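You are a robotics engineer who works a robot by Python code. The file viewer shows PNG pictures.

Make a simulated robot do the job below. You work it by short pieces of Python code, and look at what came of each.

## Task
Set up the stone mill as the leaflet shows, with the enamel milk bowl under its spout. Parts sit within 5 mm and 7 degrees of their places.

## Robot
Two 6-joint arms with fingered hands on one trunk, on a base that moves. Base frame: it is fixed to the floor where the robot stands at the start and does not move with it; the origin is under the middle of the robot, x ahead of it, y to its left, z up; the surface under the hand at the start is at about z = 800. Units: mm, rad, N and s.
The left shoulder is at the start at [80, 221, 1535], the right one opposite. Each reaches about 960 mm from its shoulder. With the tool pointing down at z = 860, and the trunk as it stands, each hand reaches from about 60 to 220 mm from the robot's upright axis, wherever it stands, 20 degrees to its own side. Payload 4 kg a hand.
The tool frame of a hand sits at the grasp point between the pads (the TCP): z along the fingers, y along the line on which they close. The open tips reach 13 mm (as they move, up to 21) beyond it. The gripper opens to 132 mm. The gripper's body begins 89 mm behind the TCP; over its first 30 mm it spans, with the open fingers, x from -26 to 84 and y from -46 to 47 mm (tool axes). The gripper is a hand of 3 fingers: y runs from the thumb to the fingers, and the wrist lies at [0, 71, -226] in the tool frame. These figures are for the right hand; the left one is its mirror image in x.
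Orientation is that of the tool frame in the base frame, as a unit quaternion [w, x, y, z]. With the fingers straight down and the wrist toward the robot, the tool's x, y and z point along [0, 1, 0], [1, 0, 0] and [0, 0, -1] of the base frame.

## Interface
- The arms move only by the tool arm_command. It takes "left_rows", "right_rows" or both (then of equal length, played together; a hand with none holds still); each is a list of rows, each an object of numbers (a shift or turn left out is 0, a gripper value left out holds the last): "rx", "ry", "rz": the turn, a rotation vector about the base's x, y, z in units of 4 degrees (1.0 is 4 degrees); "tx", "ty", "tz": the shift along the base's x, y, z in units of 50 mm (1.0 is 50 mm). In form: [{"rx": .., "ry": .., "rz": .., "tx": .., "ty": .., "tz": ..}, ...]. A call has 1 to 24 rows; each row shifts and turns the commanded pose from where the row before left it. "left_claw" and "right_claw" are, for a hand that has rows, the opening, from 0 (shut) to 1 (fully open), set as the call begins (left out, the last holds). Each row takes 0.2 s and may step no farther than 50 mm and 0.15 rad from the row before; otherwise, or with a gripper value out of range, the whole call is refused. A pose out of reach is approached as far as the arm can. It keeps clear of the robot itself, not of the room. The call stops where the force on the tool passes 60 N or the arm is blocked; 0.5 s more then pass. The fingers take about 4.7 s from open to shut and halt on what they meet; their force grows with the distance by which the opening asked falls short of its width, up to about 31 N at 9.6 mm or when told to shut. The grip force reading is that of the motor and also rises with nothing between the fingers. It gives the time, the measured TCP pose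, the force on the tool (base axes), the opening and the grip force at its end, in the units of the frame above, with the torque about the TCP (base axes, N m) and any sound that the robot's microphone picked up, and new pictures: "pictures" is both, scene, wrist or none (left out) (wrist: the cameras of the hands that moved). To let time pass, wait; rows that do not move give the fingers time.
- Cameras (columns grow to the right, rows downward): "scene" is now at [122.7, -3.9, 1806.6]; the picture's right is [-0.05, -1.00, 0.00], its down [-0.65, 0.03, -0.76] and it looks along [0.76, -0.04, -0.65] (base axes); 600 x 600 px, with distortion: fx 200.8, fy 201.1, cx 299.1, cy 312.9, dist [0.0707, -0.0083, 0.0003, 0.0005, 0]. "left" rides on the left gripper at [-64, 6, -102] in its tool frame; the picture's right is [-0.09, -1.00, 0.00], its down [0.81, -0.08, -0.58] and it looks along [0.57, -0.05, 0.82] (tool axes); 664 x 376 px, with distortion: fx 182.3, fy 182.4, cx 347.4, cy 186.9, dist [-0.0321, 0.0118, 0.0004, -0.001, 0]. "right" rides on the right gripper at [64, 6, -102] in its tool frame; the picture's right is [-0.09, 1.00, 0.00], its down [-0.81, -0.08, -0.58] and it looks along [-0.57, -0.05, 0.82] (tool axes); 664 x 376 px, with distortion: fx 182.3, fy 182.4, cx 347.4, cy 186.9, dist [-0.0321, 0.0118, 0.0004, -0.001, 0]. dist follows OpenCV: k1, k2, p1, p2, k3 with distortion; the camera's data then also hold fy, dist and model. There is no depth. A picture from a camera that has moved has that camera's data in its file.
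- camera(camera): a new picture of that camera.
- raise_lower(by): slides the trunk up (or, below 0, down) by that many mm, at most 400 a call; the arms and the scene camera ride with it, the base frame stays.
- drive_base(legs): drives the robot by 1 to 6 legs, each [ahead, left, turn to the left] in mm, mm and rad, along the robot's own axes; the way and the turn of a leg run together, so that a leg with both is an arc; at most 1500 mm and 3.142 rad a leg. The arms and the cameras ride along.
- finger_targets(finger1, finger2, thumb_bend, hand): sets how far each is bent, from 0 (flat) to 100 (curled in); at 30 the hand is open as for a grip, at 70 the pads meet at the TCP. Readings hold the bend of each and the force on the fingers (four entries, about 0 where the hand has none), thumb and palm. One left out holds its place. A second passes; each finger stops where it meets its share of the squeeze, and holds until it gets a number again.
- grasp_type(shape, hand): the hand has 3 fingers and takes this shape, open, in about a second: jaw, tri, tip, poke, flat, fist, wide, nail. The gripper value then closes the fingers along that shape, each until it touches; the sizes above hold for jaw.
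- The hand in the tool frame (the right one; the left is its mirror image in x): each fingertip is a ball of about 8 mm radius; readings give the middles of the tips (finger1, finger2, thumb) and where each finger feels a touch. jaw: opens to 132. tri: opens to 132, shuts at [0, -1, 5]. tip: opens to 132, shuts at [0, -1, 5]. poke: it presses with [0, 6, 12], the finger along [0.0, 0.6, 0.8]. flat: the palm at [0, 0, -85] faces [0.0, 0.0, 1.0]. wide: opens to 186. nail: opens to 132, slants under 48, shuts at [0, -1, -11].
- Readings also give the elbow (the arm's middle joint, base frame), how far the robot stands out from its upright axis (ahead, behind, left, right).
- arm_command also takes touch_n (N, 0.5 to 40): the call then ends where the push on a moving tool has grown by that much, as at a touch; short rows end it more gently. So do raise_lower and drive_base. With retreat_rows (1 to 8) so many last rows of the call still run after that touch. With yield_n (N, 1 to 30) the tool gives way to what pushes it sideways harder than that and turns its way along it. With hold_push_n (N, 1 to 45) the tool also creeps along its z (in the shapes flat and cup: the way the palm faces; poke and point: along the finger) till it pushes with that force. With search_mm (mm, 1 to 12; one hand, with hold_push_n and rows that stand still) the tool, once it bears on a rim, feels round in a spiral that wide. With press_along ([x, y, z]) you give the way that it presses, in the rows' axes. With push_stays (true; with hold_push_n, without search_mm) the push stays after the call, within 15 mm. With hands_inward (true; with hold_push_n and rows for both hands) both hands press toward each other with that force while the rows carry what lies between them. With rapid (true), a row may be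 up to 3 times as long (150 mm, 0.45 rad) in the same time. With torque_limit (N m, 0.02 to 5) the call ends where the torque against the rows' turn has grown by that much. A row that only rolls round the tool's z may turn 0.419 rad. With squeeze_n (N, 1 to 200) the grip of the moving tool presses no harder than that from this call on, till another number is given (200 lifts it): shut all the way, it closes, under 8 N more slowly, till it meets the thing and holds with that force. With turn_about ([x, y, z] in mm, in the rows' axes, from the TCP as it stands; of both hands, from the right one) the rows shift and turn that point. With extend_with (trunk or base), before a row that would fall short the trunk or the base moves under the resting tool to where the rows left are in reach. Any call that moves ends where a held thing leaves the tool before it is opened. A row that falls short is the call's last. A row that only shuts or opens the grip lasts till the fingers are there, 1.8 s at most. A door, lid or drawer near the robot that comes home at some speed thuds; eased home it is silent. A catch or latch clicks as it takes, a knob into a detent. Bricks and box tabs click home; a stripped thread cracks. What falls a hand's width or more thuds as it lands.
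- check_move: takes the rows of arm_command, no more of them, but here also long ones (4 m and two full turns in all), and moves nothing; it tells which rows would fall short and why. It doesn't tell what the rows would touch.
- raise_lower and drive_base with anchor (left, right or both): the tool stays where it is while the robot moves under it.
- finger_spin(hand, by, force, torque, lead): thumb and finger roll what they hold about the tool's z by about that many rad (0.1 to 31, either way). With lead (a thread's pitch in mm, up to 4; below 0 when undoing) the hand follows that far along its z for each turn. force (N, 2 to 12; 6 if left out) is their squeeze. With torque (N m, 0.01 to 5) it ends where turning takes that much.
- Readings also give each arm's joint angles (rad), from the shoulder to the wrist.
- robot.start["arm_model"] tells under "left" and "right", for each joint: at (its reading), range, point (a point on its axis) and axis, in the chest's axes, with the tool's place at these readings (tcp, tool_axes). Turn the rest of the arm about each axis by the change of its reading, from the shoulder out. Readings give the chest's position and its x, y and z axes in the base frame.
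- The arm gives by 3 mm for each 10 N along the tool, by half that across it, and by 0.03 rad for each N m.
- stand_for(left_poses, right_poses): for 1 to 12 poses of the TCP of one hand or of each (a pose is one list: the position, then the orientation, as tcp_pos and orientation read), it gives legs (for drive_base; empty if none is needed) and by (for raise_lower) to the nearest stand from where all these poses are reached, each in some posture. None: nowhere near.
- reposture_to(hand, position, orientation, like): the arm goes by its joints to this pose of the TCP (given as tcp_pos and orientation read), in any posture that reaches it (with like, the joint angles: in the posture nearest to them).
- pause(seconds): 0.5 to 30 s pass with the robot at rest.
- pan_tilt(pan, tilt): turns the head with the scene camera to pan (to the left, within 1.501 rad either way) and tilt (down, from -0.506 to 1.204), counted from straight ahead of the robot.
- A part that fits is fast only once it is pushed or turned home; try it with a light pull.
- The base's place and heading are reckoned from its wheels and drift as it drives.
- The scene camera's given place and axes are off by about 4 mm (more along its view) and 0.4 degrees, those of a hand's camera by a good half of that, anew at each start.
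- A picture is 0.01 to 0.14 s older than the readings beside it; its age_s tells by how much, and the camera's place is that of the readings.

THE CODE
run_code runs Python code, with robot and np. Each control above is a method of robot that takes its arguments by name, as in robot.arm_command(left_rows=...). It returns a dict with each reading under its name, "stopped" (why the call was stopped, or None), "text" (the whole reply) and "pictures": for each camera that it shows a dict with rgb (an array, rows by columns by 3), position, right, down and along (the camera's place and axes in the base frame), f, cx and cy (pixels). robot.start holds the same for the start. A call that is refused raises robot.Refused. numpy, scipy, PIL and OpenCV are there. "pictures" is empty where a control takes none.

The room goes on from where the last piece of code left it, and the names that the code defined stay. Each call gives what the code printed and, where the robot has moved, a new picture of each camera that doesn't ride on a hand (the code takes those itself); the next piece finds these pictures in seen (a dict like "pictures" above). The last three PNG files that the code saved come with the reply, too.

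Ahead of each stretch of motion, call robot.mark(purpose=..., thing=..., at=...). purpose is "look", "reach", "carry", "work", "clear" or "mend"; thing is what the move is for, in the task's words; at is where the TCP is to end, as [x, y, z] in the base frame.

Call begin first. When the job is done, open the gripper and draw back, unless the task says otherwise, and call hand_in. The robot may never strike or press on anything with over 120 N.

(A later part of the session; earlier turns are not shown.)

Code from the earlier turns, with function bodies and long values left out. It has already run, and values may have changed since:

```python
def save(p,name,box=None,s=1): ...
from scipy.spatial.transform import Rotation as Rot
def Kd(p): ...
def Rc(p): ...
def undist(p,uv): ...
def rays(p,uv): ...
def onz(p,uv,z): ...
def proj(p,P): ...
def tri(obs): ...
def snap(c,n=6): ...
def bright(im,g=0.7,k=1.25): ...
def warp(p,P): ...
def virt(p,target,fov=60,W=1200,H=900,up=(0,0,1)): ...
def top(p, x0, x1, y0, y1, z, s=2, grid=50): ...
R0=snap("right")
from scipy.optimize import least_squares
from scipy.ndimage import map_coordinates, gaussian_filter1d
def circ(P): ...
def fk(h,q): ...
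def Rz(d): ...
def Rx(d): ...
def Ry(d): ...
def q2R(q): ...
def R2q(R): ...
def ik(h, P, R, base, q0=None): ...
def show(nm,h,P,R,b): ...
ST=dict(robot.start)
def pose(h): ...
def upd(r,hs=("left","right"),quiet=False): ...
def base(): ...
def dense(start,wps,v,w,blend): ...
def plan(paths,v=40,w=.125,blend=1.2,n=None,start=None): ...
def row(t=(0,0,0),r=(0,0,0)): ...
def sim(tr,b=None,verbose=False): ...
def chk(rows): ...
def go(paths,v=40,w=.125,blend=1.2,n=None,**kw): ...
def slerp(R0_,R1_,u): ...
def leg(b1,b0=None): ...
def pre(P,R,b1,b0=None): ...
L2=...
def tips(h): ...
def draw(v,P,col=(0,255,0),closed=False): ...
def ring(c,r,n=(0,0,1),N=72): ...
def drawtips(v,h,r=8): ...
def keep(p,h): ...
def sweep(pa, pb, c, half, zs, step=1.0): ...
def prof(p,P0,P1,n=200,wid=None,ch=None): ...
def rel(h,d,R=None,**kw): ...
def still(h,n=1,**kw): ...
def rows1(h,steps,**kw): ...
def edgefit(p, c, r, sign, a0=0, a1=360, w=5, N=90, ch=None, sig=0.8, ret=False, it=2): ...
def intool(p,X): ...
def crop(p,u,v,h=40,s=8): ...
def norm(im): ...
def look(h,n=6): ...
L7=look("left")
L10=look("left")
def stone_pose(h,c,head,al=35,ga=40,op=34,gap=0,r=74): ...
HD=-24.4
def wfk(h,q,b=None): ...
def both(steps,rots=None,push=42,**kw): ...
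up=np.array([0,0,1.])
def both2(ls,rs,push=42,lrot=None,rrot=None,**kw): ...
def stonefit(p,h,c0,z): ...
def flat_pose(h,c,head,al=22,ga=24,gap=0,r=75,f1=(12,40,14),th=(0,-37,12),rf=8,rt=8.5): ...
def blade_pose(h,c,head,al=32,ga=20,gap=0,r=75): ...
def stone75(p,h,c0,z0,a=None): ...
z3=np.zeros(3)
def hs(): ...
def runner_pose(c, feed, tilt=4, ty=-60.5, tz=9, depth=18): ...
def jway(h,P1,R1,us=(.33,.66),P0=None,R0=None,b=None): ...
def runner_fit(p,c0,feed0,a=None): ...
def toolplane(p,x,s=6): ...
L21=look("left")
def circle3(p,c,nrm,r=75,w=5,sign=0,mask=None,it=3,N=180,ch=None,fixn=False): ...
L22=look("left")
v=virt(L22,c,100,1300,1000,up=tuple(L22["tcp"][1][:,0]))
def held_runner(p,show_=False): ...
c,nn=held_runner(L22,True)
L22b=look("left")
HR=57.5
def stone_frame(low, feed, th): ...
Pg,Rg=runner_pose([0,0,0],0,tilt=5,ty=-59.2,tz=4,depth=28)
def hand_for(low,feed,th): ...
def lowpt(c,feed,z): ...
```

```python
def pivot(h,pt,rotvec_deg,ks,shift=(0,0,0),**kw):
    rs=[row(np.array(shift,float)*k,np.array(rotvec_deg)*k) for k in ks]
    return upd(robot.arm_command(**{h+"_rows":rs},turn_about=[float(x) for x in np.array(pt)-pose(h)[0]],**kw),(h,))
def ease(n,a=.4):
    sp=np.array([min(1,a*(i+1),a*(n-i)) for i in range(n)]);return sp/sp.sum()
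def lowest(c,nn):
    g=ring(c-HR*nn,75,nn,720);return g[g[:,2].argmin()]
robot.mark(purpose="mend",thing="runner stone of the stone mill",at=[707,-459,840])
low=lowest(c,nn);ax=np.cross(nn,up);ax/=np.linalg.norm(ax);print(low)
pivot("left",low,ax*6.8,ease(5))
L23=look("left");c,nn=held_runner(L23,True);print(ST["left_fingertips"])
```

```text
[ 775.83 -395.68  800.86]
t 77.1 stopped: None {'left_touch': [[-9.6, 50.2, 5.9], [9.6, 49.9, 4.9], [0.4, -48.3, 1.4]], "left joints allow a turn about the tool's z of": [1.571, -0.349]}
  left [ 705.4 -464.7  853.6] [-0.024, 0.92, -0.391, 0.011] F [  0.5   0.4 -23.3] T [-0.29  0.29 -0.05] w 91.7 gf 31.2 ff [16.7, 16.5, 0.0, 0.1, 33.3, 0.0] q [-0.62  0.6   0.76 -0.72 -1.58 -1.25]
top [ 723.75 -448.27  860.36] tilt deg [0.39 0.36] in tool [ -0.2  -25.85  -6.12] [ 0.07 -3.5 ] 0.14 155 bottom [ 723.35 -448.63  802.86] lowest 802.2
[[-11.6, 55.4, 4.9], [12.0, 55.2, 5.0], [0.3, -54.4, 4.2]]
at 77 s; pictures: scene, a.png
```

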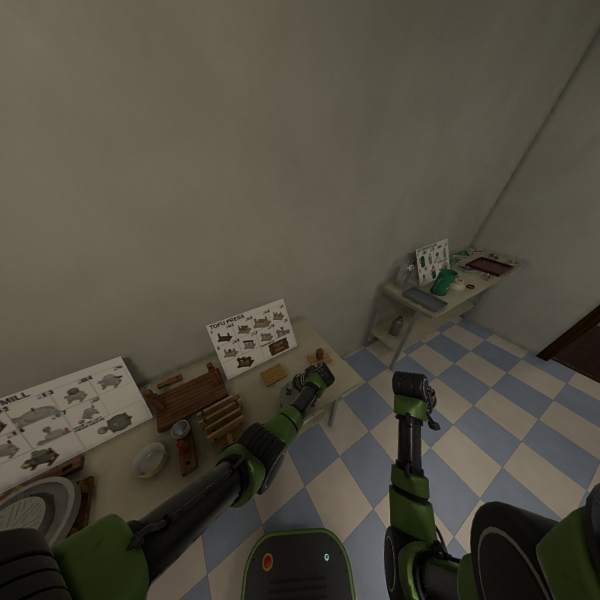

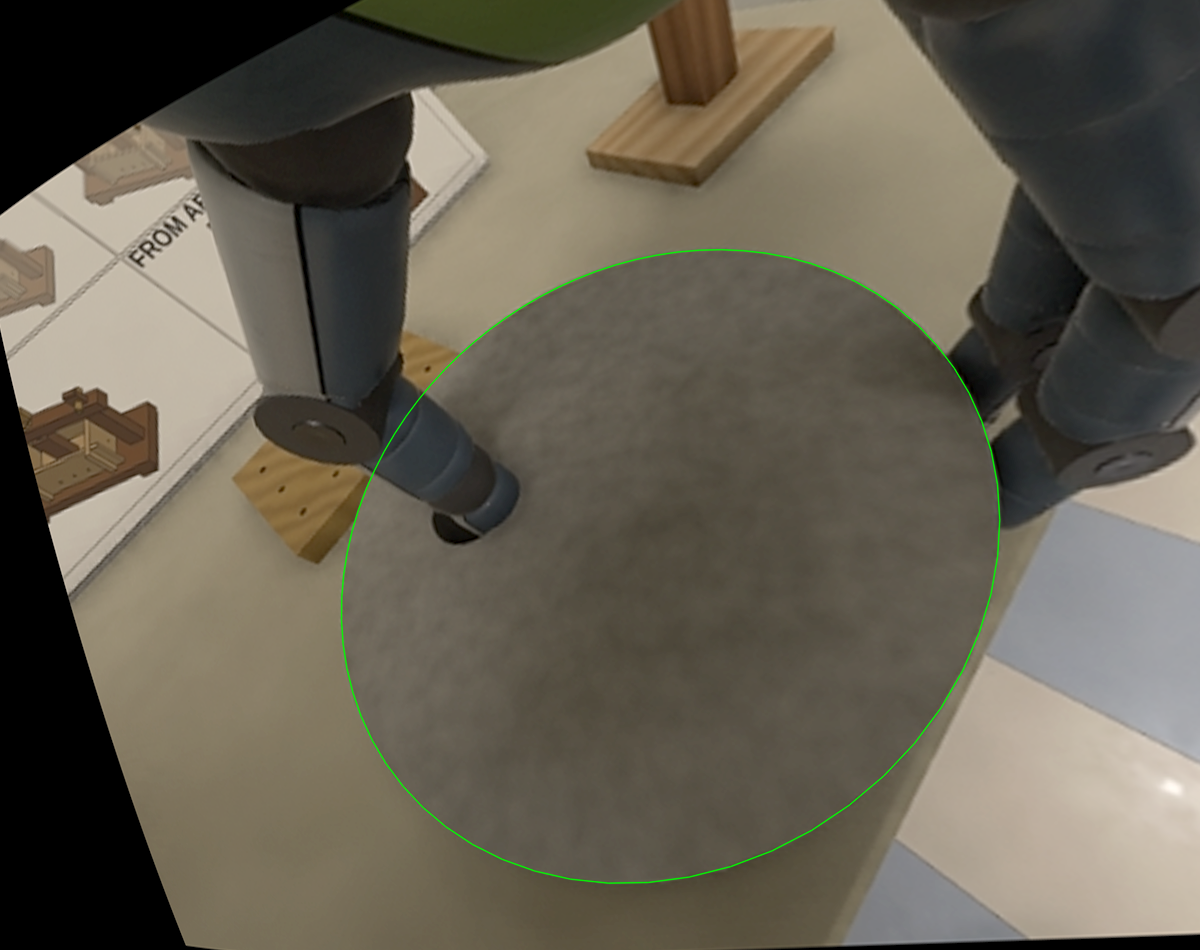

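```python
r=rows1("left",[-1.5*up,-1.0*up])
r=still("left",1,left_claw=102/132);print(ST["left_fingertips"])
L24=look("left");c,nn=held_runner(L24)
x=edgefit(L24,c+Rz(44.3)@[36,0,0],11.5,1,100,230,w=3);print(x)
P,R=L24["tcp"];tht=np.array(ST["left_fingertips"][2]);
Pn,Rn=runner_pose(c,44.3,tilt=5,ty=tht[1]-1.2,tz=4,depth=28)
th0=P+R@tht;th1=Pn+Rn@tht;rv=Rot.from_matrix(Rn@R.T).as_rotvec(degrees=True);print(th0,th1,rv)
if np.linalg.norm((th1-th0)[:2])<4:
    r=pivot("left",th0,rv,ease(6),shift=th1-th0,touch_n=8)
    if r["stopped"] is None: r=still("left",1,left_claw=0)
L25=look("left");c,nn=held_runner(L25,True);print(ST["left_fingertips"])
```

```text
t 77.7 stopped: None {'left_touch': [[-10.4, 50.2, 6.6], [9.6, 50.1, 5.8], [-0.6, -49.0, 2.3]], "left joints allow a turn about the tool's z of": [1.571, -0.349]}
  left [ 703.9 -465.1  851.3] [-0.026, 0.92, -0.391, 0.011] F [  0.8  -0.9 -18.6] T [-0.21  0.25 -0.03] w 91.7 gf 31.2 ff [16.9, 16.6, 0.0, 0.1, 32.6, 0.0] q [-0.63  0.6   0.75 -0.73 -1.58 -1.24]
t 79.8 stopped: None {'left_mean force': [-0.14, -0.12, -7.09], 'right_mean force': [-0.08, -0.11, 0.01], "left joints allow a turn about the tool's z of": [1.571, -0.524]}
  left [ 702.8 -463.4  853.5] [-0.024, 0.92, -0.391, 0.01] F [-0.5  0.1 -1.4] T [ 0.05  0.01 -0.03] w 102.6 gf 0.1 ff [0.0, 0.0, 0.0, 0.1, 0.1, 0.0] q [-0.62  0.6   0.76 -0.72 -1.58 -1.25]
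[[-11.8, 59.3, 6.3], [11.4, 58.4, 5.5], [-0.3, -60.0, 3.9]]
top [ 722.15 -446.22  859.02] tilt deg [0.18 0.02] in tool [ -0.04 -25.64  -5.24] [ 0.07 -3.13] 0.19 154 bottom [ 721.97 -446.24  801.52] lowest 801.3
(array([ 748.05, -421.02,   11.67]), 0.09, 90)
[ 746.99 -421.86  851.69] [ 746.86 -421.69  831.23] [-5.59  5.7   0.31]
t 81.5 stopped: None {'left_touch': [None, None, [0.8, -70.9, -28.8]], "left joints allow a turn about the tool's z of": [1.396, -0.524]}
  left [ 703.8 -465.   837.7] [0.038, 0.921, -0.388, -0.016] F [-2.7 -2.8  1.1] T [ 0.12 -0.16 -0.02] w 102.3 gf 0.0 ff [0.1, 0.0, 0.0, 0.0, 2.9, 0.0] q [-0.57  0.58  0.77 -0.6  -1.51 -1.28]
t 83.1 stopped: None {'left_mean force': [0.11, -0.45, 0.34], 'left_touch': [[-9.8, 50.3, 5.1], [10.4, 50.0, 4.9], [-0.7, -48.3, 4.8]], 'right_mean force': [0.21, -0.03, 0.14], "left joints allow a turn about the tool's z of": [1.396, -0.524]}
  left [ 703.3 -463.1  836.4] [0.038, 0.921, -0.388, -0.016] F [ 1.6  1.4 -0.8] T [ 0.06 -0.06  0.01] w 92.3 gf 31.1 ff [15.4, 15.4, 0.1, 0.0, 32.5, 0.0] q [-0.57  0.58  0.77 -0.6  -1.5  -1.29]
top [ 719.46 -446.66  840.87] tilt deg [14.03  8.7 ] in tool [ -1.83 -22.75  -6.24] [  3.59 -11.52] 0.36 112 bottom [ 705.39 -455.39  785.81] lowest 764.2
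[[-11.6, 55.1, 5.2], [13.0, 54.9, 5.1], [0.1, -53.5, 4.5]]
at 83 s; pictures: scene, a.png
```

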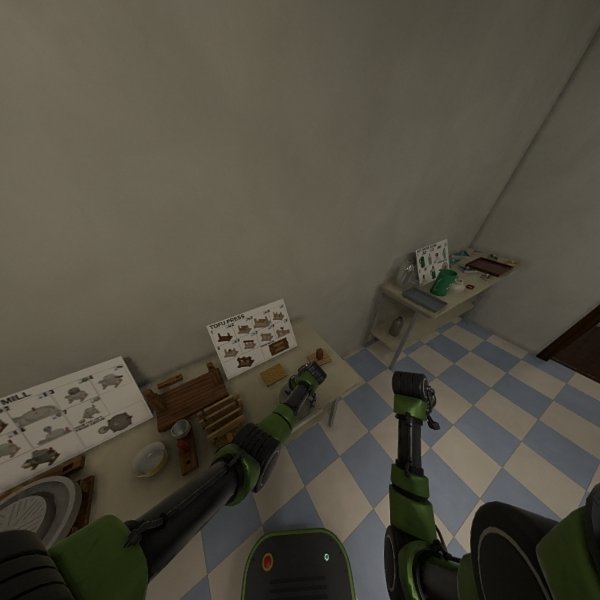

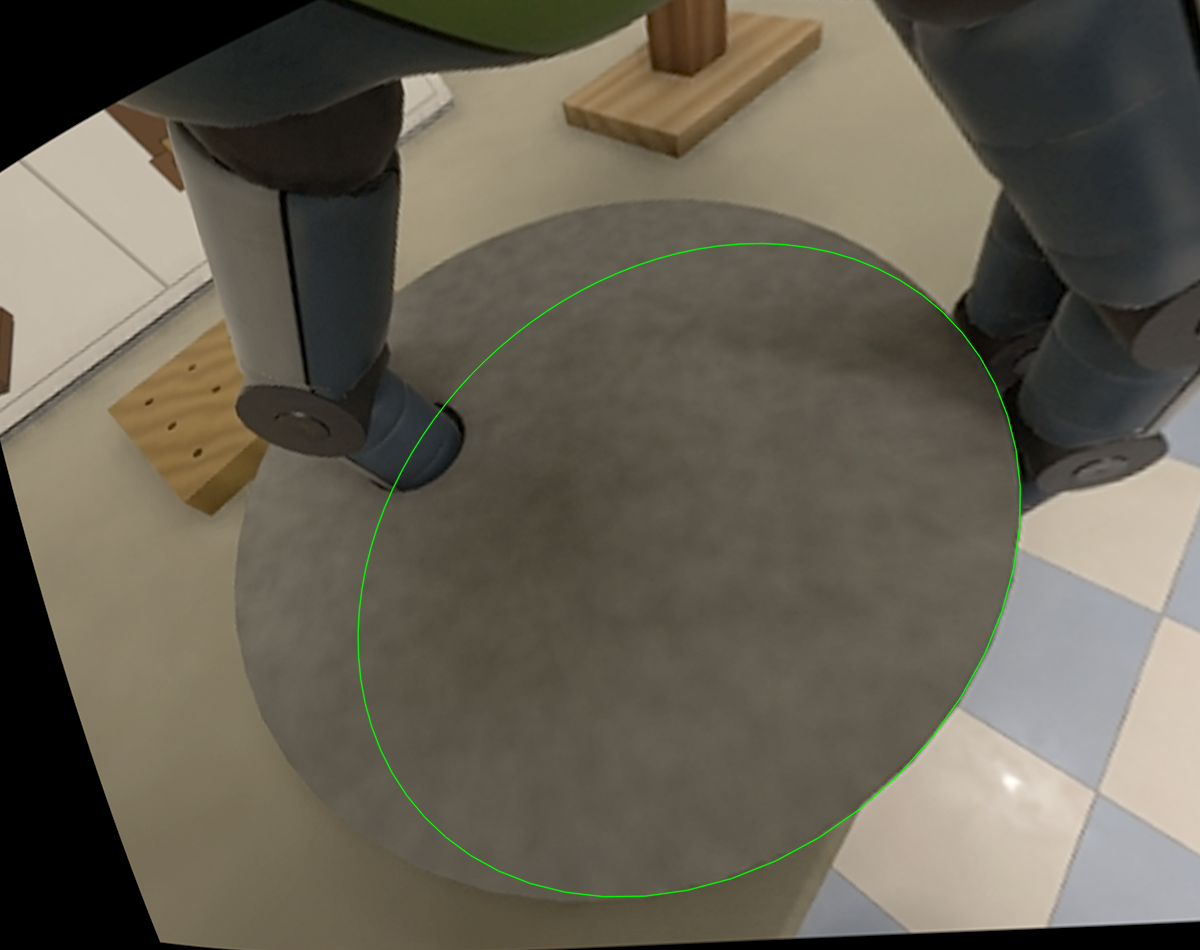

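```python
def held_runner(p,show_=False):
    P,R=p["tcp"];best=None
    for t in (5,2,-1,-5):
        for dz in (0,3,6):
            ct=np.array([0,-24,-17.5+dz-75*np.sin(np.radians(t))]);nt=[0,np.sin(np.radians(t)),-1]
            try: f=circle3(p,P+R@ct,R@np.array(nt),w=5)
            except Exception as e: continue
            if best is None or f[3]-100*f[2]>best[3]-100*best[2]: best=f
    c,nn,s,n=best
    print("top",c,"tilt deg",np.degrees(np.arcsin(nn[:2])),"in tool",intool(p,c),np.degrees(R.T@nn)[:2],s,n,"bottom",c-HR*nn,"lowest",lowest(c,nn))
    if show_:
        v=virt(p,c,105,1200,950,up=tuple(R[:,0]));draw(v,ring(c,75,nn),closed=True);save(v,"a.png")
    return c,nn
c,nn=held_runner(L25)
assert abs(c[2]-859)<2
low=lowpt(c,44.3,801.3);ax=Rz(44.3)@np.array([0,1,0.])
robot.mark(purpose="carry",thing="runner stone of the stone mill",at=[716,366,970])
rs=[row(z3,ax*28*k) for k in ease(9)]+[row(d*up) for d in (2,4,5,4,0,0)]
upd(robot.arm_command(left_rows=rs,turn_about=[float(x) for x in low-pose("left")[0]]),("left",))
L26=look("left");c,nn=held_runner(L26,True);print(ST["left_fingertips"])
```

```text
top [ 721.61 -447.08  858.82] tilt deg [ 0.22 -0.05] in tool [ -0.03 -22.5  -24.22] [0.21 4.63] 0.14 146 bottom [ 721.38 -447.02  801.32] lowest [ 794.31 -464.53  801.02]
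t 86.8 stopped: None {'left_mean force': [0.11, 0.28, -26.06], 'left_touch': [[-10.7, 47.5, 5.3], [9.5, 46.6, 5.3], [-0.2, -51.5, 4.1]], 'right_mean force': [-0.12, 0.18, -0.18], "left joints allow a turn about the tool's z of": [1.222, -1.047]}
  left [ 725.2 -445.1  895. ] [0.267, 0.883, -0.37, -0.112] F [  0.2   0.  -25.7] T [-0.34  0.33 -0.01] w 91.6 gf 31.2 ff [13.1, 13.1, 0.0, 0.0, 39.2, 0.1] q [-0.31  0.49  1.1  -0.11 -1.58 -1.63]
top [ 749.95 -421.5   897.77] tilt deg [21.78 20.82] in tool [ -0.06 -26.51 -21.07] [0.33 2.71] 0.13 155 bottom [ 728.62 -441.94  848.44] lowest [ 775.01 -397.35  809.91]
[[-12.0, 51.0, 5.6], [11.5, 52.4, 6.1], [-0.1, -57.2, 3.5]]
at 87 s; pictures: scene, a.png
```

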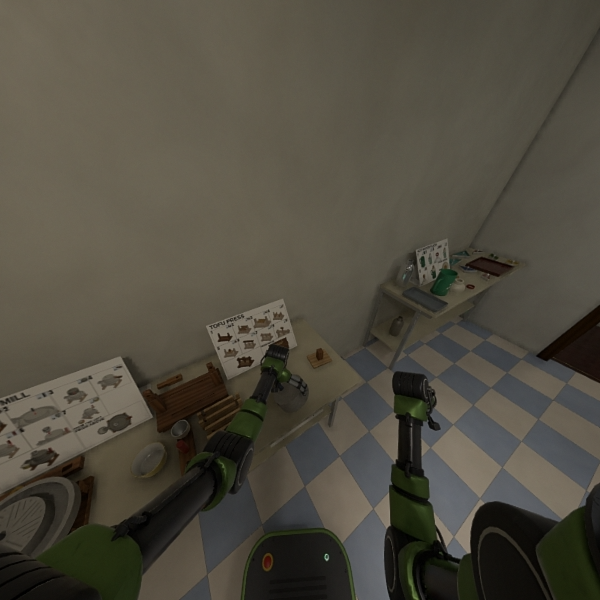

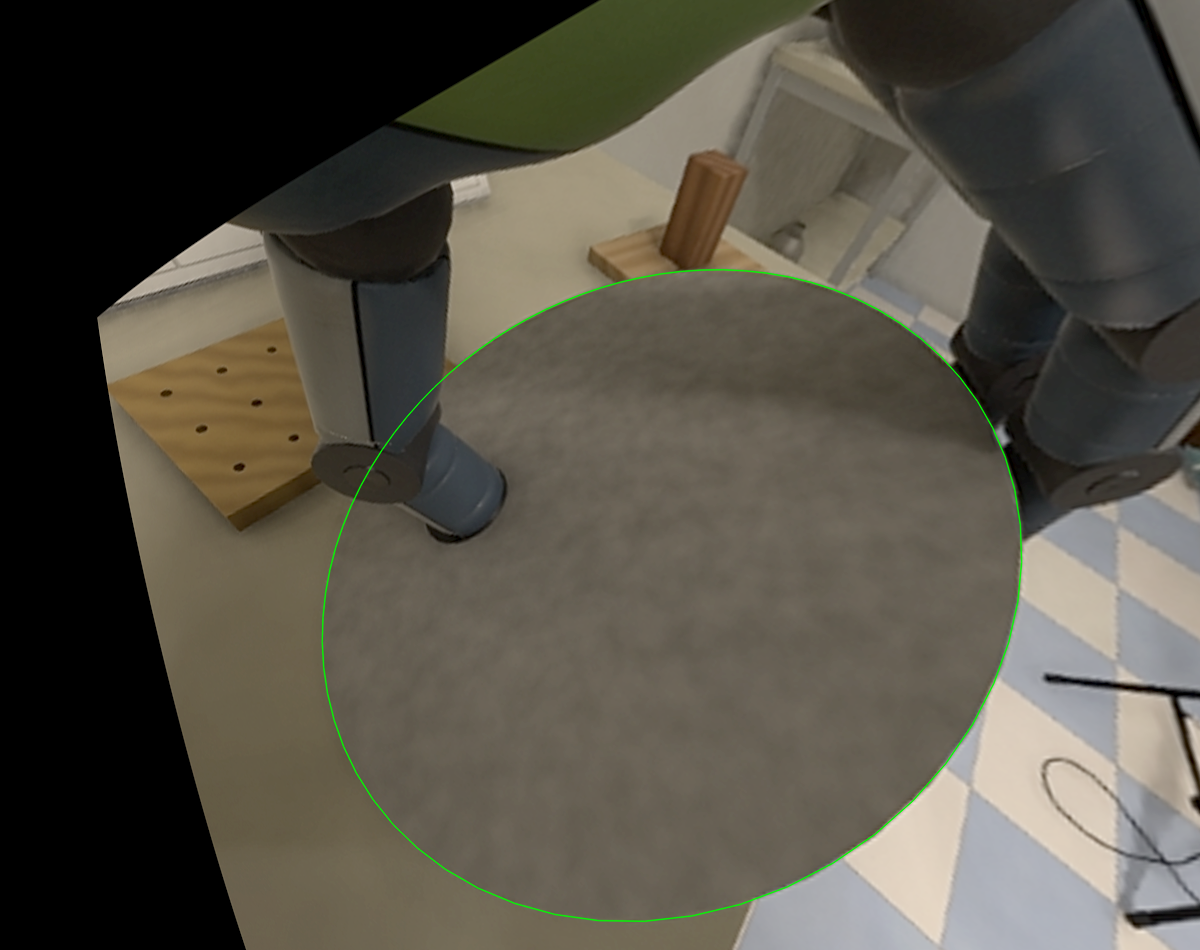

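```python
ct0=intool(L26,c)
pivot("left",lowest(c,nn),ax*9,ease(5),shift=6*up)
L27=look("left");c,nn=held_runner(L27);ct1=intool(L27,c)
if abs(ct1[2]-ct0[2])<1.0:
    upd(robot.raise_lower(by=80),("left",))
    L28=look("left");c,nn=held_runner(L28,True);print(base())
```

```text
t 88.3 stopped: None {'left_touch': [[-9.7, 46.3, 6.0], [10.3, 46.7, 6.6], [0.1, -53.1, 2.5]], "left joints allow a turn about the tool's z of": [1.222, -0.873]}
  left [ 736.2 -436.   911.9] [0.331, 0.861, -0.36, -0.141] F [ -0.3  -0.7 -26.3] T [-0.27  0.28  0.  ] w 90.8 gf 31.2 ff [12.4, 12.5, 0.1, 0.0, 40.9, 0.1] q [-0.23  0.51  1.07  0.04 -1.59 -1.71]
top [ 761.17 -411.51  909.04] tilt deg [27.47 25.86] in tool [  0.07 -27.7  -21.33] [0.53 2.83] 0.18 155 bottom [ 734.65 -436.59  864.61] lowest [ 776.89 -396.92  817.  ]
t 89.8 stopped: None {'left_touch': [[-11.1, 47.0, 6.1], [10.3, 45.3, 6.1], [0.0, -52.5, 2.6]]}
  left [ 734.3 -434.9  991.4] [0.331, 0.86, -0.361, -0.142] F [  0.2   0.7 -25.9] T [-0.28  0.28 -0.02] w 90.8 gf 30.7 ff [12.5, 12.5, 0.1, 0.1, 41.1, 0.0] q [-0.23  0.51  1.07  0.04 -1.59 -1.71]
top [ 759.74 -410.51  987.65] tilt deg [27.36 25.92] in tool [ -0.03 -27.95 -21.27] [0.33 2.9 ] 0.12 145 bottom [ 733.32 -435.65  943.2 ] lowest [ 775.18 -395.52  895.63]
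[192.1, -193.3, np.float64(-24.386579833144165), 1552.1]
at 90 s; pictures: scene, a.png
```

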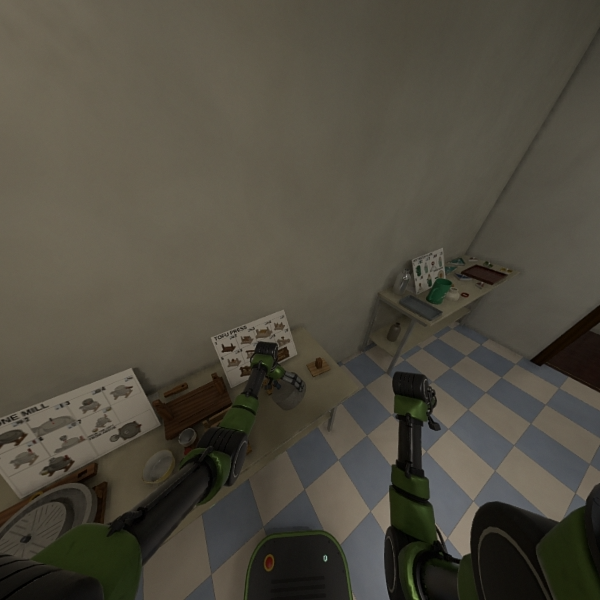

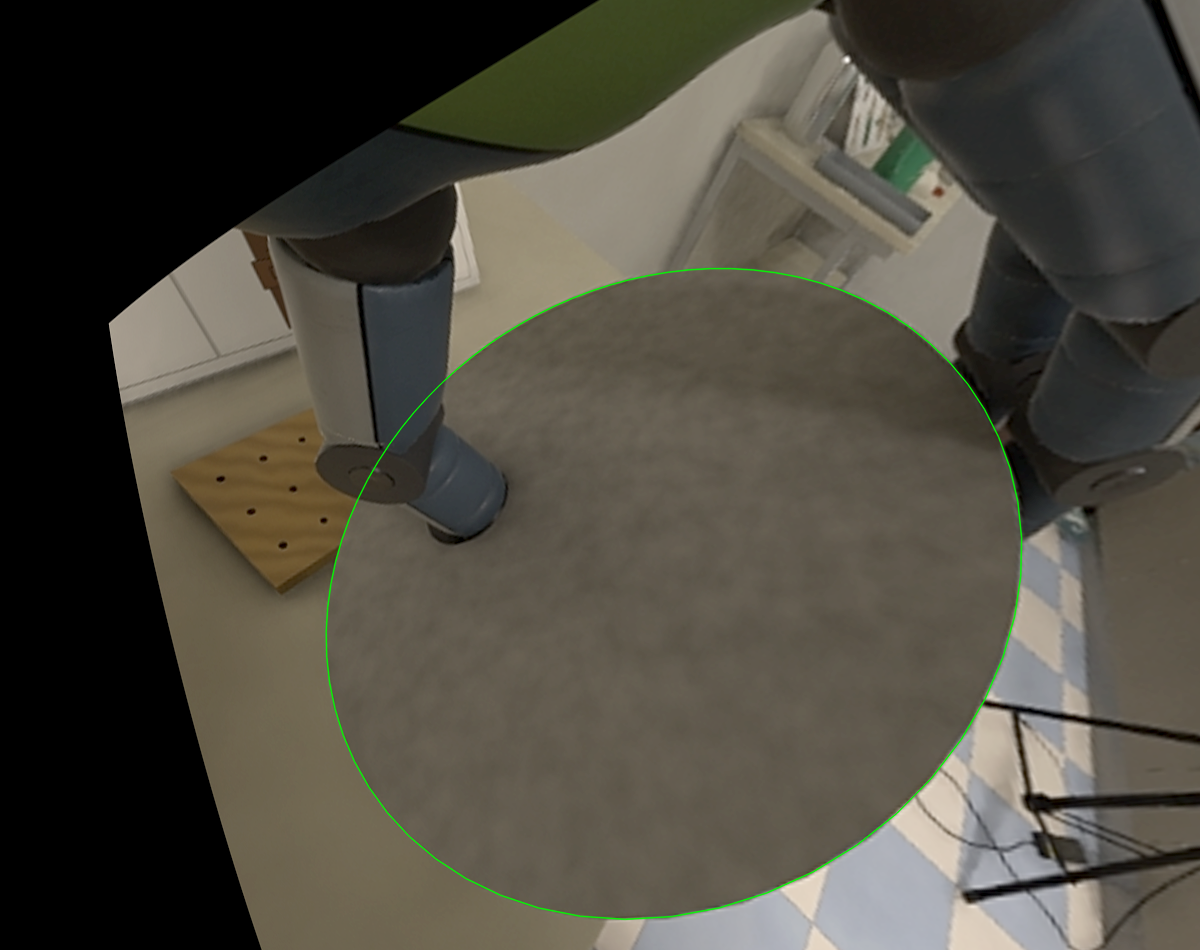

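```python
def inhand(p,c,nn):
    P,R=p["tcp"];x=-R[:,1];x=x-nn*(x@nn);x/=np.linalg.norm(x);M=np.array([x,np.cross(nn,x),nn]).T
    return M.T@(P-c),M.T@R,M
Pg,Rg,M=inhand(L28,c,nn);print(Pg)
BED=np.array([713.4,391.2,934.]);FD=95.1
wp=[hand_for([788,-200,930],48,40),hand_for([783,0,947],56,40),hand_for([765,190,966],70,39),hand_for([730,350,977],87,36),hand_for([715,420,974],93,34),hand_for(lowpt(BED,FD,948),FD,32)]
rows,tr=plan({"left":wp},n=24);sim(tr,verbose=False);t=robot.check_move(**rows)["text"];print(t)
mx=max(np.linalg.norm([r_["tx"],r_["ty"],r_["tz"]]) for r_ in rows["left_rows"]);print(mx*50)
# least gap between the stone's underside and pin top / handle top
for P,R in tr["left"][8:]:
    Ms=R@Rg.T;cc=P-Ms@Pg;b=cc-HR*Ms[:,2]
    def gap(X):
        q=(np.array(X)-b)@Ms;return round(float(np.hypot(max(0,np.hypot(*q[:2])-75),max(0,-q[2],q[2]-HR))))
    print(lowest(cc,Ms[:,2]).round(),gap([713.4,391,952]),gap([745,7,897]),end=" | ")
```

```text
[-28.99  -0.15 -19.83]
sim left rows 24 worst err 0.0 min margin 0.08 [ 1.39  0.66  0.98 -0.06 -1.57 -2.44]
every row is in reach
left fingertips at the last pose, as now bent (base frame): [[706.0, 351.0, 1060.0], [730.0, 354.0, 1060.0], [710.0, 443.0, 1000.0]]
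37.910667289465735
[ 786. -123.  937.] 469 119 | [785. -84. 940.] 431 89 | [784. -46. 943.] 394 64 | [782.  -6. 947.] 357 54 | [780.  33. 950.] 320 67 | [777.  72. 954.] 283 90 | [773. 111. 958.] 247 114 | [769. 151. 962.] 211 140 | [763. 190. 966.] 176 165 | [757. 230. 969.] 142 191 | [748. 269. 971.] 110 217 | [740. 309. 974.] 80 246 | [731. 348. 975.] 49 276 | [722. 387. 974.] 23 305 | [714. 424. 966.] 30 331 | [709. 452. 956.] 36 350 | [707. 466. 948.] 36 358 |
at 90 s; pictures: scene
```

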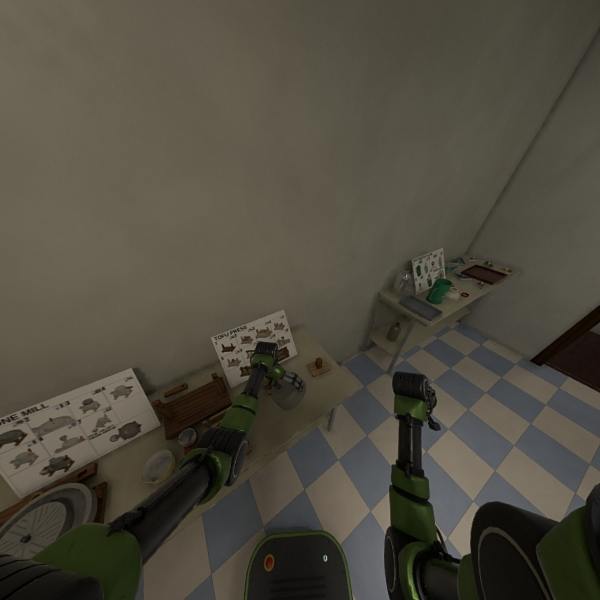

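```python
upd(robot.arm_command(**rows),("left",))
L29=look("left");c,nn=held_runner(L29,True);print(base(),ST["chest axes"])
save(bright(L29["rgb"]),"b.png",None,2.2)
save(top(L29,560,860,230,560,934,4,20),"c.png")
```

```text
t 95.2 stopped: None {'left_touch': [[-11.0, 46.4, 6.3], [10.3, 46.3, 6.3], [-0.1, -53.2, 2.3]], "left joints allow a turn about the tool's z of": [0.524, -0.873]}
  left [ 715.5  397.4 1032.9] [0.304, 0.951, 0.042, 0.024] F [  0.6  -0.4 -25.6] T [-0.46  0.    0.  ] w 90.8 gf 31.3 ff [13.3, 13.1, 0.1, 0.0, 39.9, 0.0] q [ 1.39  0.64  1.01 -0.03 -1.57 -2.44]
top [ 712.54  432.56 1033.22] tilt deg [-3.56 32.65] in tool [ -0.25 -28.15 -21.11] [0.33 2.63] 0.18 137 bottom [716.11 401.54 984.94] lowest [708.66 464.08 944.21]
[192.1, -193.3, np.float64(-24.386579833144165), 1551.3] [[0.9108, -0.4129, -0.0023], [0.4129, 0.9108, -0.0045], [0.0039, 0.0032, 1.0]]
at 95 s; pictures: scene, a.png, b.png, c.png
```

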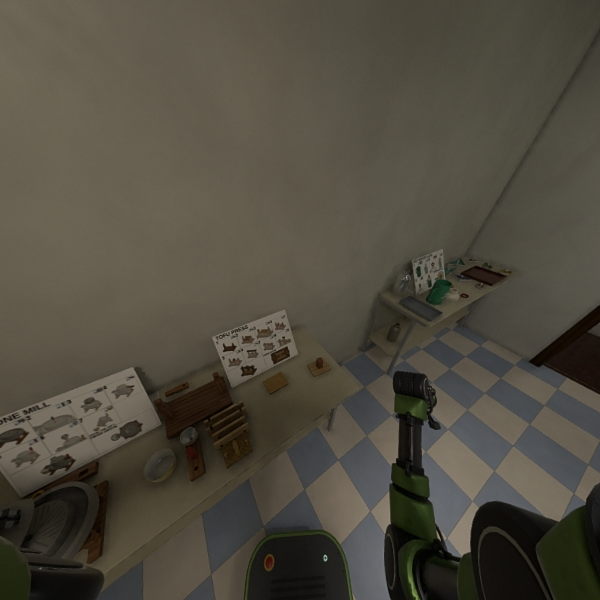

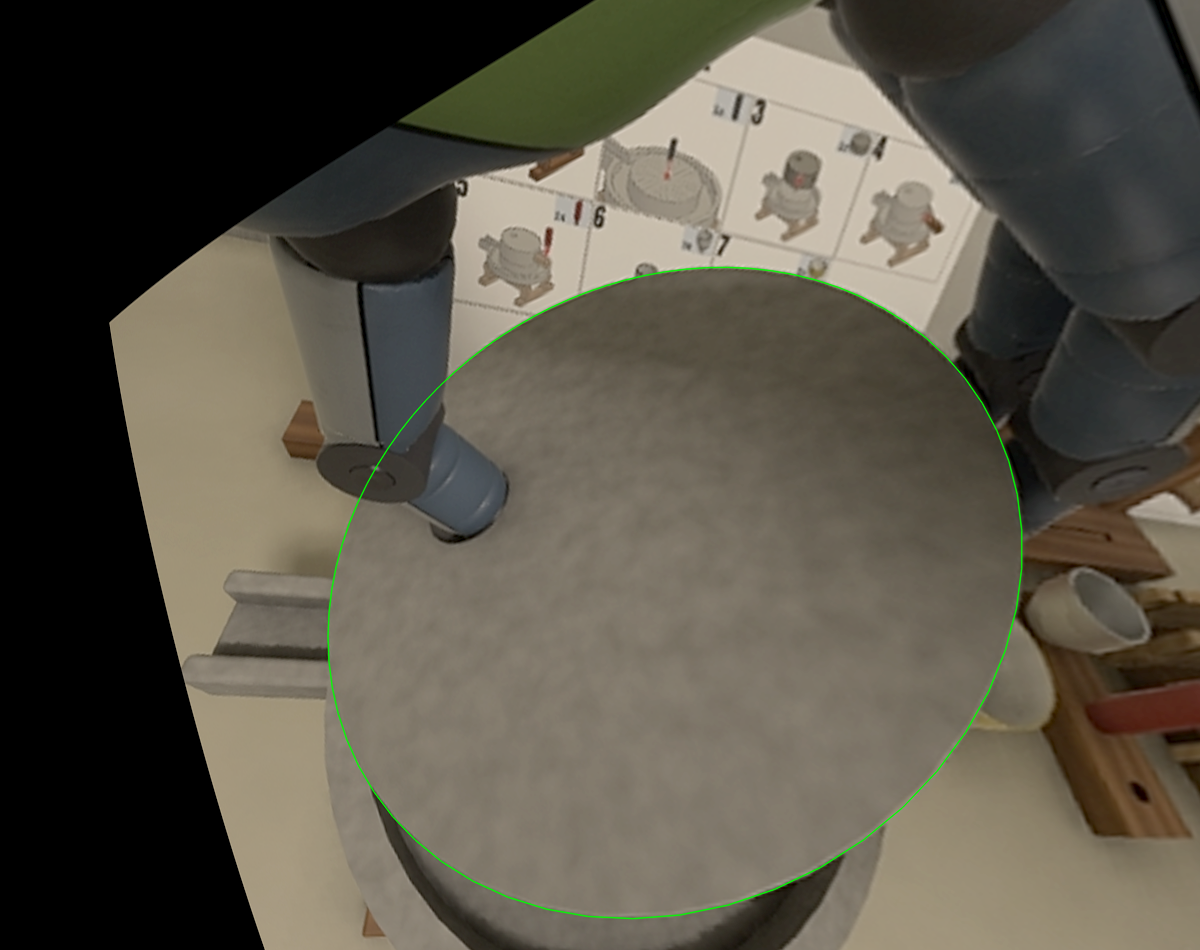

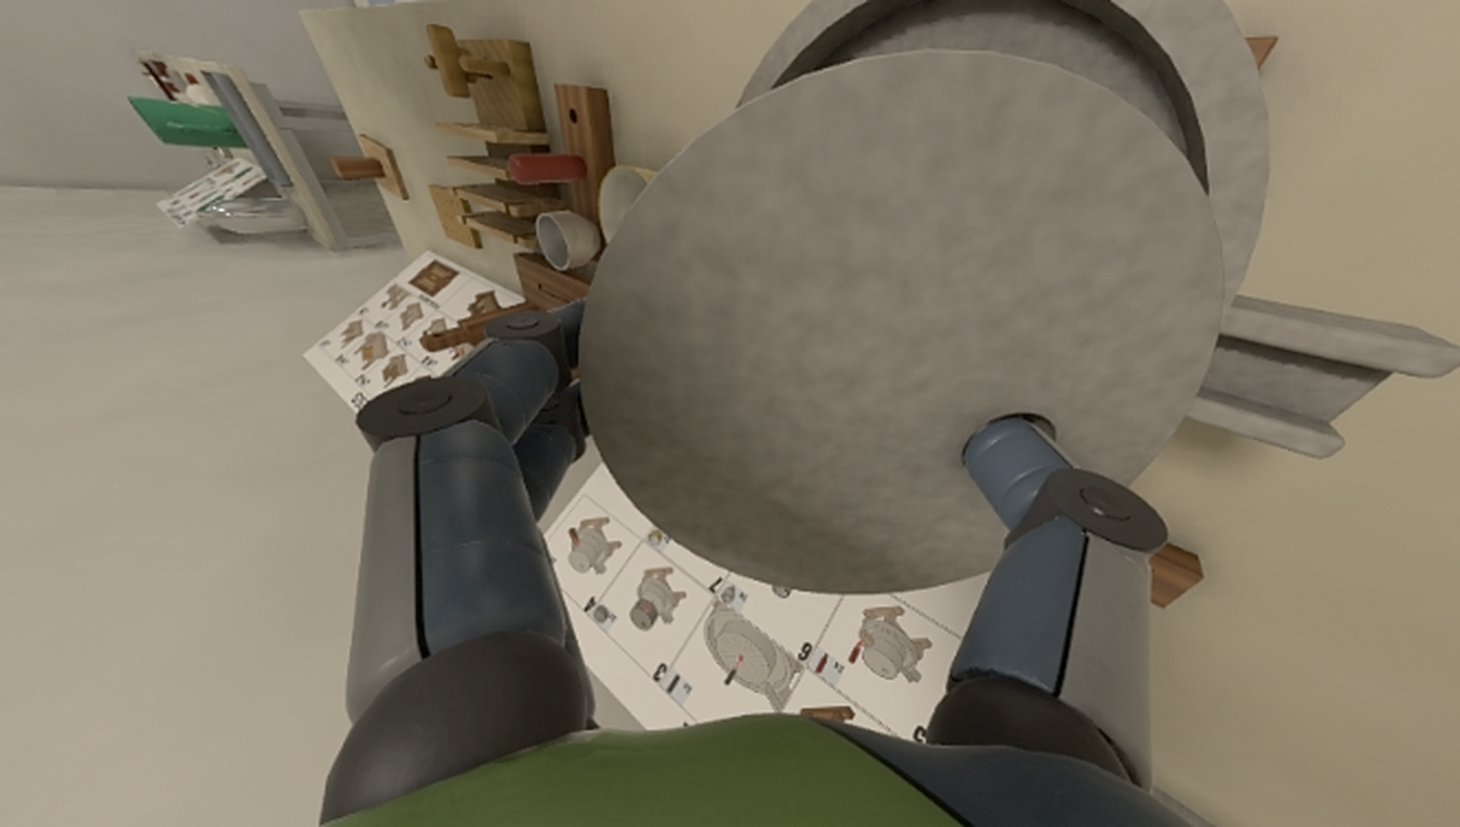

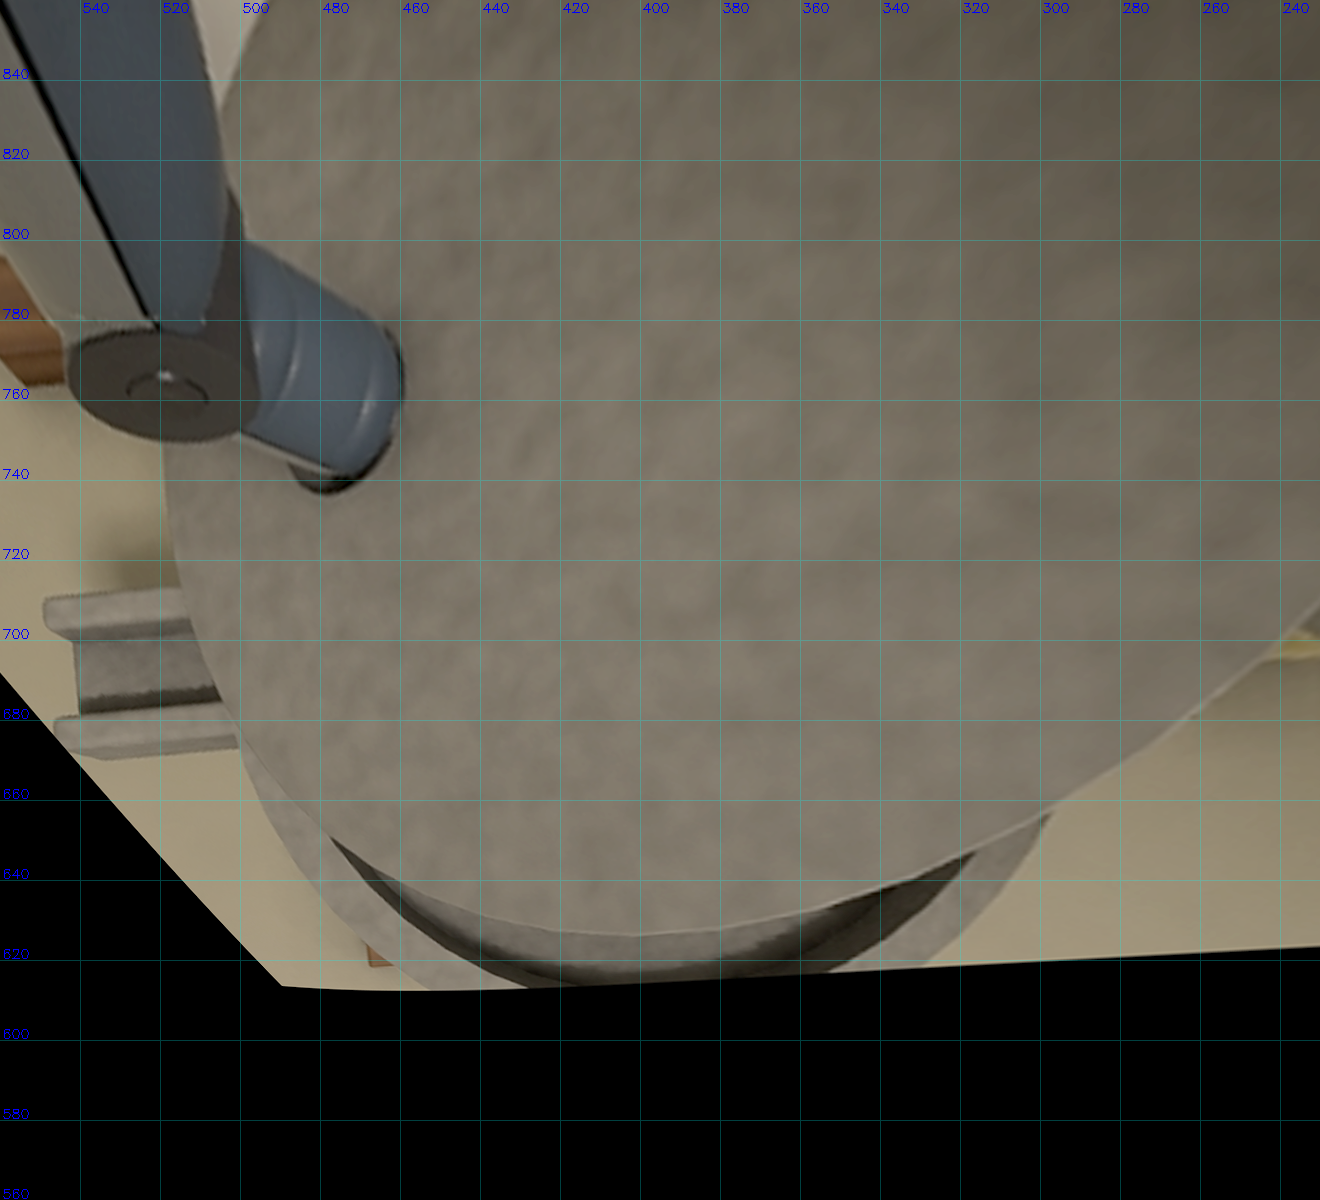

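```python
for p in (L7,L10):
    cb=circle3(p,BED,up,75,w=4,sign=-1,mask=lambda E,u:(E[:,0]<715)&(u[:,1]<135),fixn=True);print("bed",cb)
    for z in (910,915,920):
        print(z,edgefit(p,[713,391,z],108,1,125,160,w=6)[0],edgefit(p,[713,391,z],108,1,115,300,w=6),edgefit(p,[713,391,z],120,0,115,300,w=6,ch=(1,0,-1)))
for z in (910,915,920):
    print("L29",z,edgefit(L29,[713,391,z],108,1,135,232,w=6),edgefit(L29,[713,391,z],120,0,112,238,w=6,ch=(1,0,-1)))
```

```text
bed (array([712.74, 391.32, 933.18]), array([0., 0., 1.]), 0.08, 73)
910 [713.99 391.71 112.37] (array([714.04, 391.8 , 112.36]), 0.12, 62) (array([713.88, 391.67, 124.64]), 0.18, 47)
915 [712.56 390.74 109.36] (array([712.37, 390.97, 109.06]), 0.11, 62) (array([712.3 , 390.88, 121.03]), 0.22, 48)
920 [710.91 389.9  106.09] (array([710.7 , 390.15, 105.77]), 0.11, 62) (array([710.63, 390.05, 117.37]), 0.19, 47)
bed (array([713.17, 390.67, 934.04]), array([0., 0., 1.]), 0.08, 73)
910 [713.79 391.71 111.97] (array([714.7 , 391.18, 112.98]), 0.12, 59) (array([714.78, 391.11, 125.47]), 0.17, 48)
915 [712.31 390.7  108.84] (array([712.94, 390.37, 109.51]), 0.12, 59) (array([713.07, 390.29, 121.67]), 0.19, 51)
920 [710.56 389.9  105.37] (array([711.21, 389.57, 106.07]), 0.12, 59) (array([711.33, 389.47, 117.84]), 0.18, 51)
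L29 910 (array([714.84, 388.93, 112.5 ]), 0.11, 47) (array([714.53, 388.96, 124.57]), 0.13, 40)
L29 915 (array([713.26, 390.31, 109.81]), 0.11, 47) (array([713.  , 390.28, 121.64]), 0.11, 40)
L29 920 (array([711.65, 391.68, 107.1 ]), 0.11, 48) (array([711.36, 391.65, 118.62]), 0.12, 40)
at 95 s; pictures: none, as the robot has not moved
```

```python
def trough(p,a=(135,232)):
    x,s,n=edgefit(p,[713,391,914.6],110,1,*a,w=5);o=p["position"];return o+(np.array([x[0],x[1],914.6])-o)*110/x[2],s,n
def relgo(h,p,wps,**kw):
    # waypoints given in the frame of picture p, played as steps from its own TCP estimate
    v={k:kw.pop(k) for k in ("v","w","blend","n") if k in kw}
    rows,tr=plan({h:wps},start={h:p["tcp"]},**v)
    tail=kw.pop("tail",0);rows[h+"_rows"]+=[row()]*tail
    return upd(robot.arm_command(**rows,**kw),(h,))
Pg,Rg,M=inhand(L29,c,nn)
bc=trough(L29)[0]+[0,0,19.5];fd=Rz(FD)@np.array([1,0,0.]);print(bc)
e=bc+71.5*fd
relgo("left",L29,[hand_for(e+.3*up,FD,27),hand_for(e,FD,22),hand_for(e-.3*up,FD,17)],n=8,blend=.3,tail=2)
L30=look("left");c,nn=held_runner(L30,True);print(trough(L30))
```

```text
[713.32 390.17 934.02]
t 97.4 stopped: None {'left_mean force': [0.04, -0.5, -24.19], 'left_touch': [[-10.5, 46.4, 6.0], [9.9, 45.7, 5.9], [0.1, -51.5, 2.8]], 'right_mean force': [-0.16, 0.25, -0.06], "left joints allow a turn about the tool's z of": [0.524, -1.571]}
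  left [ 714.9  374.  1003.9] [0.167, 0.985, 0.047, 0.006] F [  0.3  -0.3 -23.7] T [-0.43 -0.07 -0.01] w 90.8 gf 31.8 ff [15.1, 15.0, 0.0, 0.0, 36.4, 0.0] q [ 1.28  0.43  1.3  -0.26 -1.48 -2.34]
top [ 711.6   407.08 1013.19] tilt deg [-1.48 17.22] in tool [ -0.4  -27.85 -19.72] [-0.06  1.99] 0.2 144 bottom [713.08 390.06 958.28] lowest [707.14 461.42 935.99]
(array([714.07, 390.76, 914.96]), 0.1, 47)
at 97 s; pictures: scene, a.png
```

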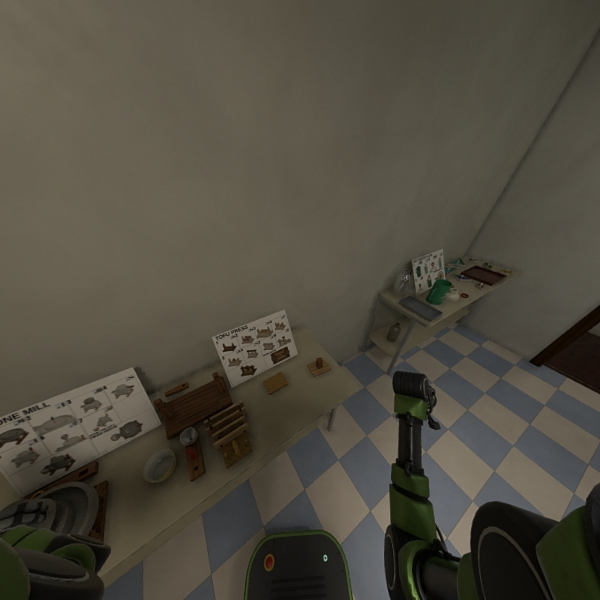

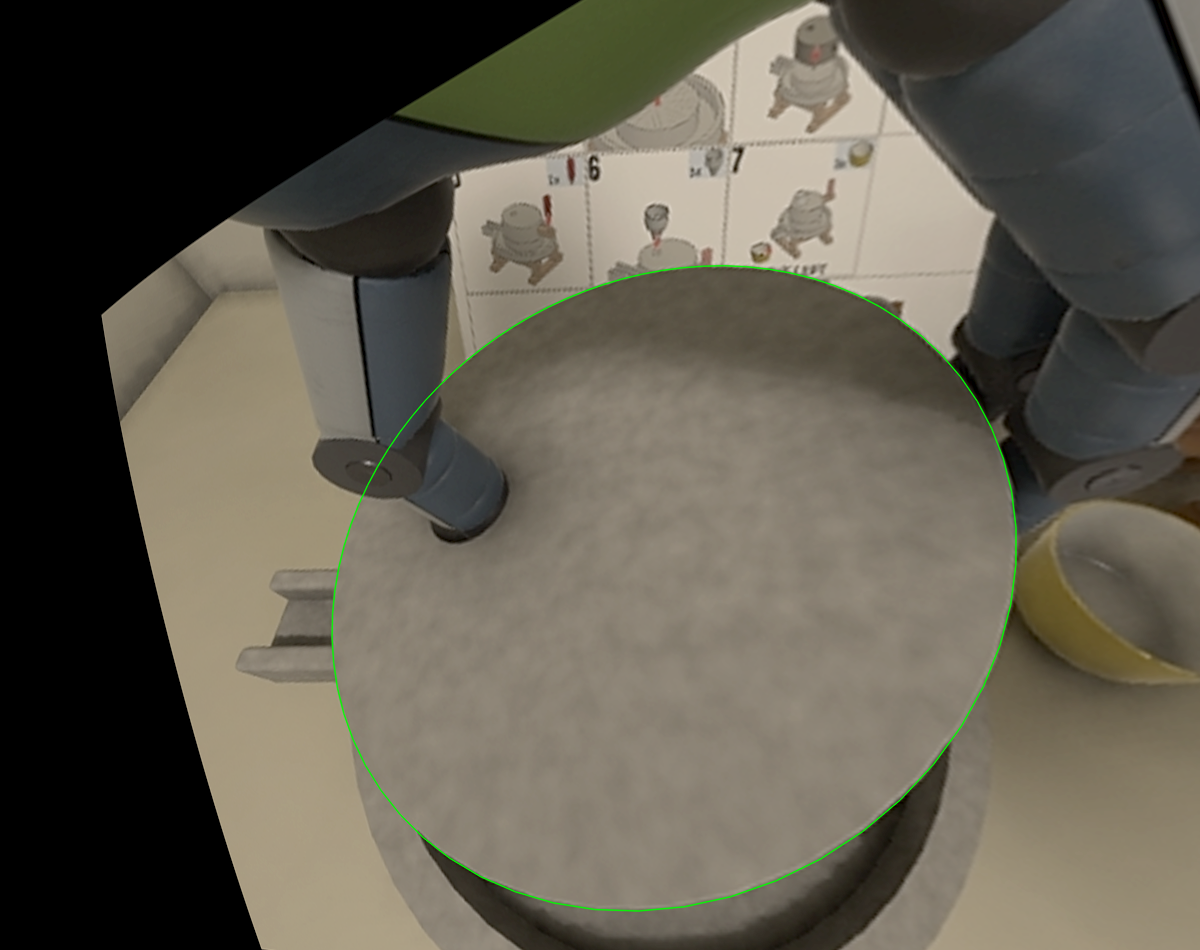

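```python
HR=58.5
Pg,Rg,M=inhand(L30,c,nn)
bc=np.array([714.0,390.5,lowest(c,nn)[2]])
def onpin(th,dz=-.8): return hand_for(bc+75*np.cos(np.radians(th))*fd+dz*up,FD,th)
r=relgo("left",L30,[onpin(15),onpin(12),onpin(8),onpin(4),onpin(0,-1.5)],n=12,blend=.2,touch_n=20,tail=2)
print([l for l in r["text"].split("\n") if not l.startswith(("left","right","chest","trunk","robot","stands","head"))])
L31=look("left");c,nn=held_runner(L31,True);print(trough(L31))
```

```text
t 100.4 stopped: None {'left_mean force': [1.33, 1.38, -15.99], 'left_touch': [[-10.0, 48.4, 5.1], [10.6, 48.5, 5.1], [-0.7, -49.9, 4.3]], 'right_mean force': [-0.02, -0.11, -0.24], "left joints allow a turn about the tool's z of": [0.698, -1.396]}
  left [714.9 362.9 975.9] [0.016, 0.999, 0.042, 0.001] F [  1.5   2.4 -15.3] T [-0.31 -0.07 -0.04] w 91.6 gf 30.7 ff [15.4, 15.6, 0.0, 0.1, 33.0, 0.1] q [ 1.16  0.28  1.42 -0.54 -1.29 -2.18]
['time: 100.4']
top [712.57 389.65 994.12] tilt deg [0.03 0.12] in tool [ -0.17 -25.75 -19.82] [0.09 1.78] 0.15 151 bottom [712.54 389.53 935.62] lowest [730.68 462.3  935.45]
(array([714.07, 390.47, 917.04]), 0.21, 32)
at 100 s; pictures: scene, a.png
```

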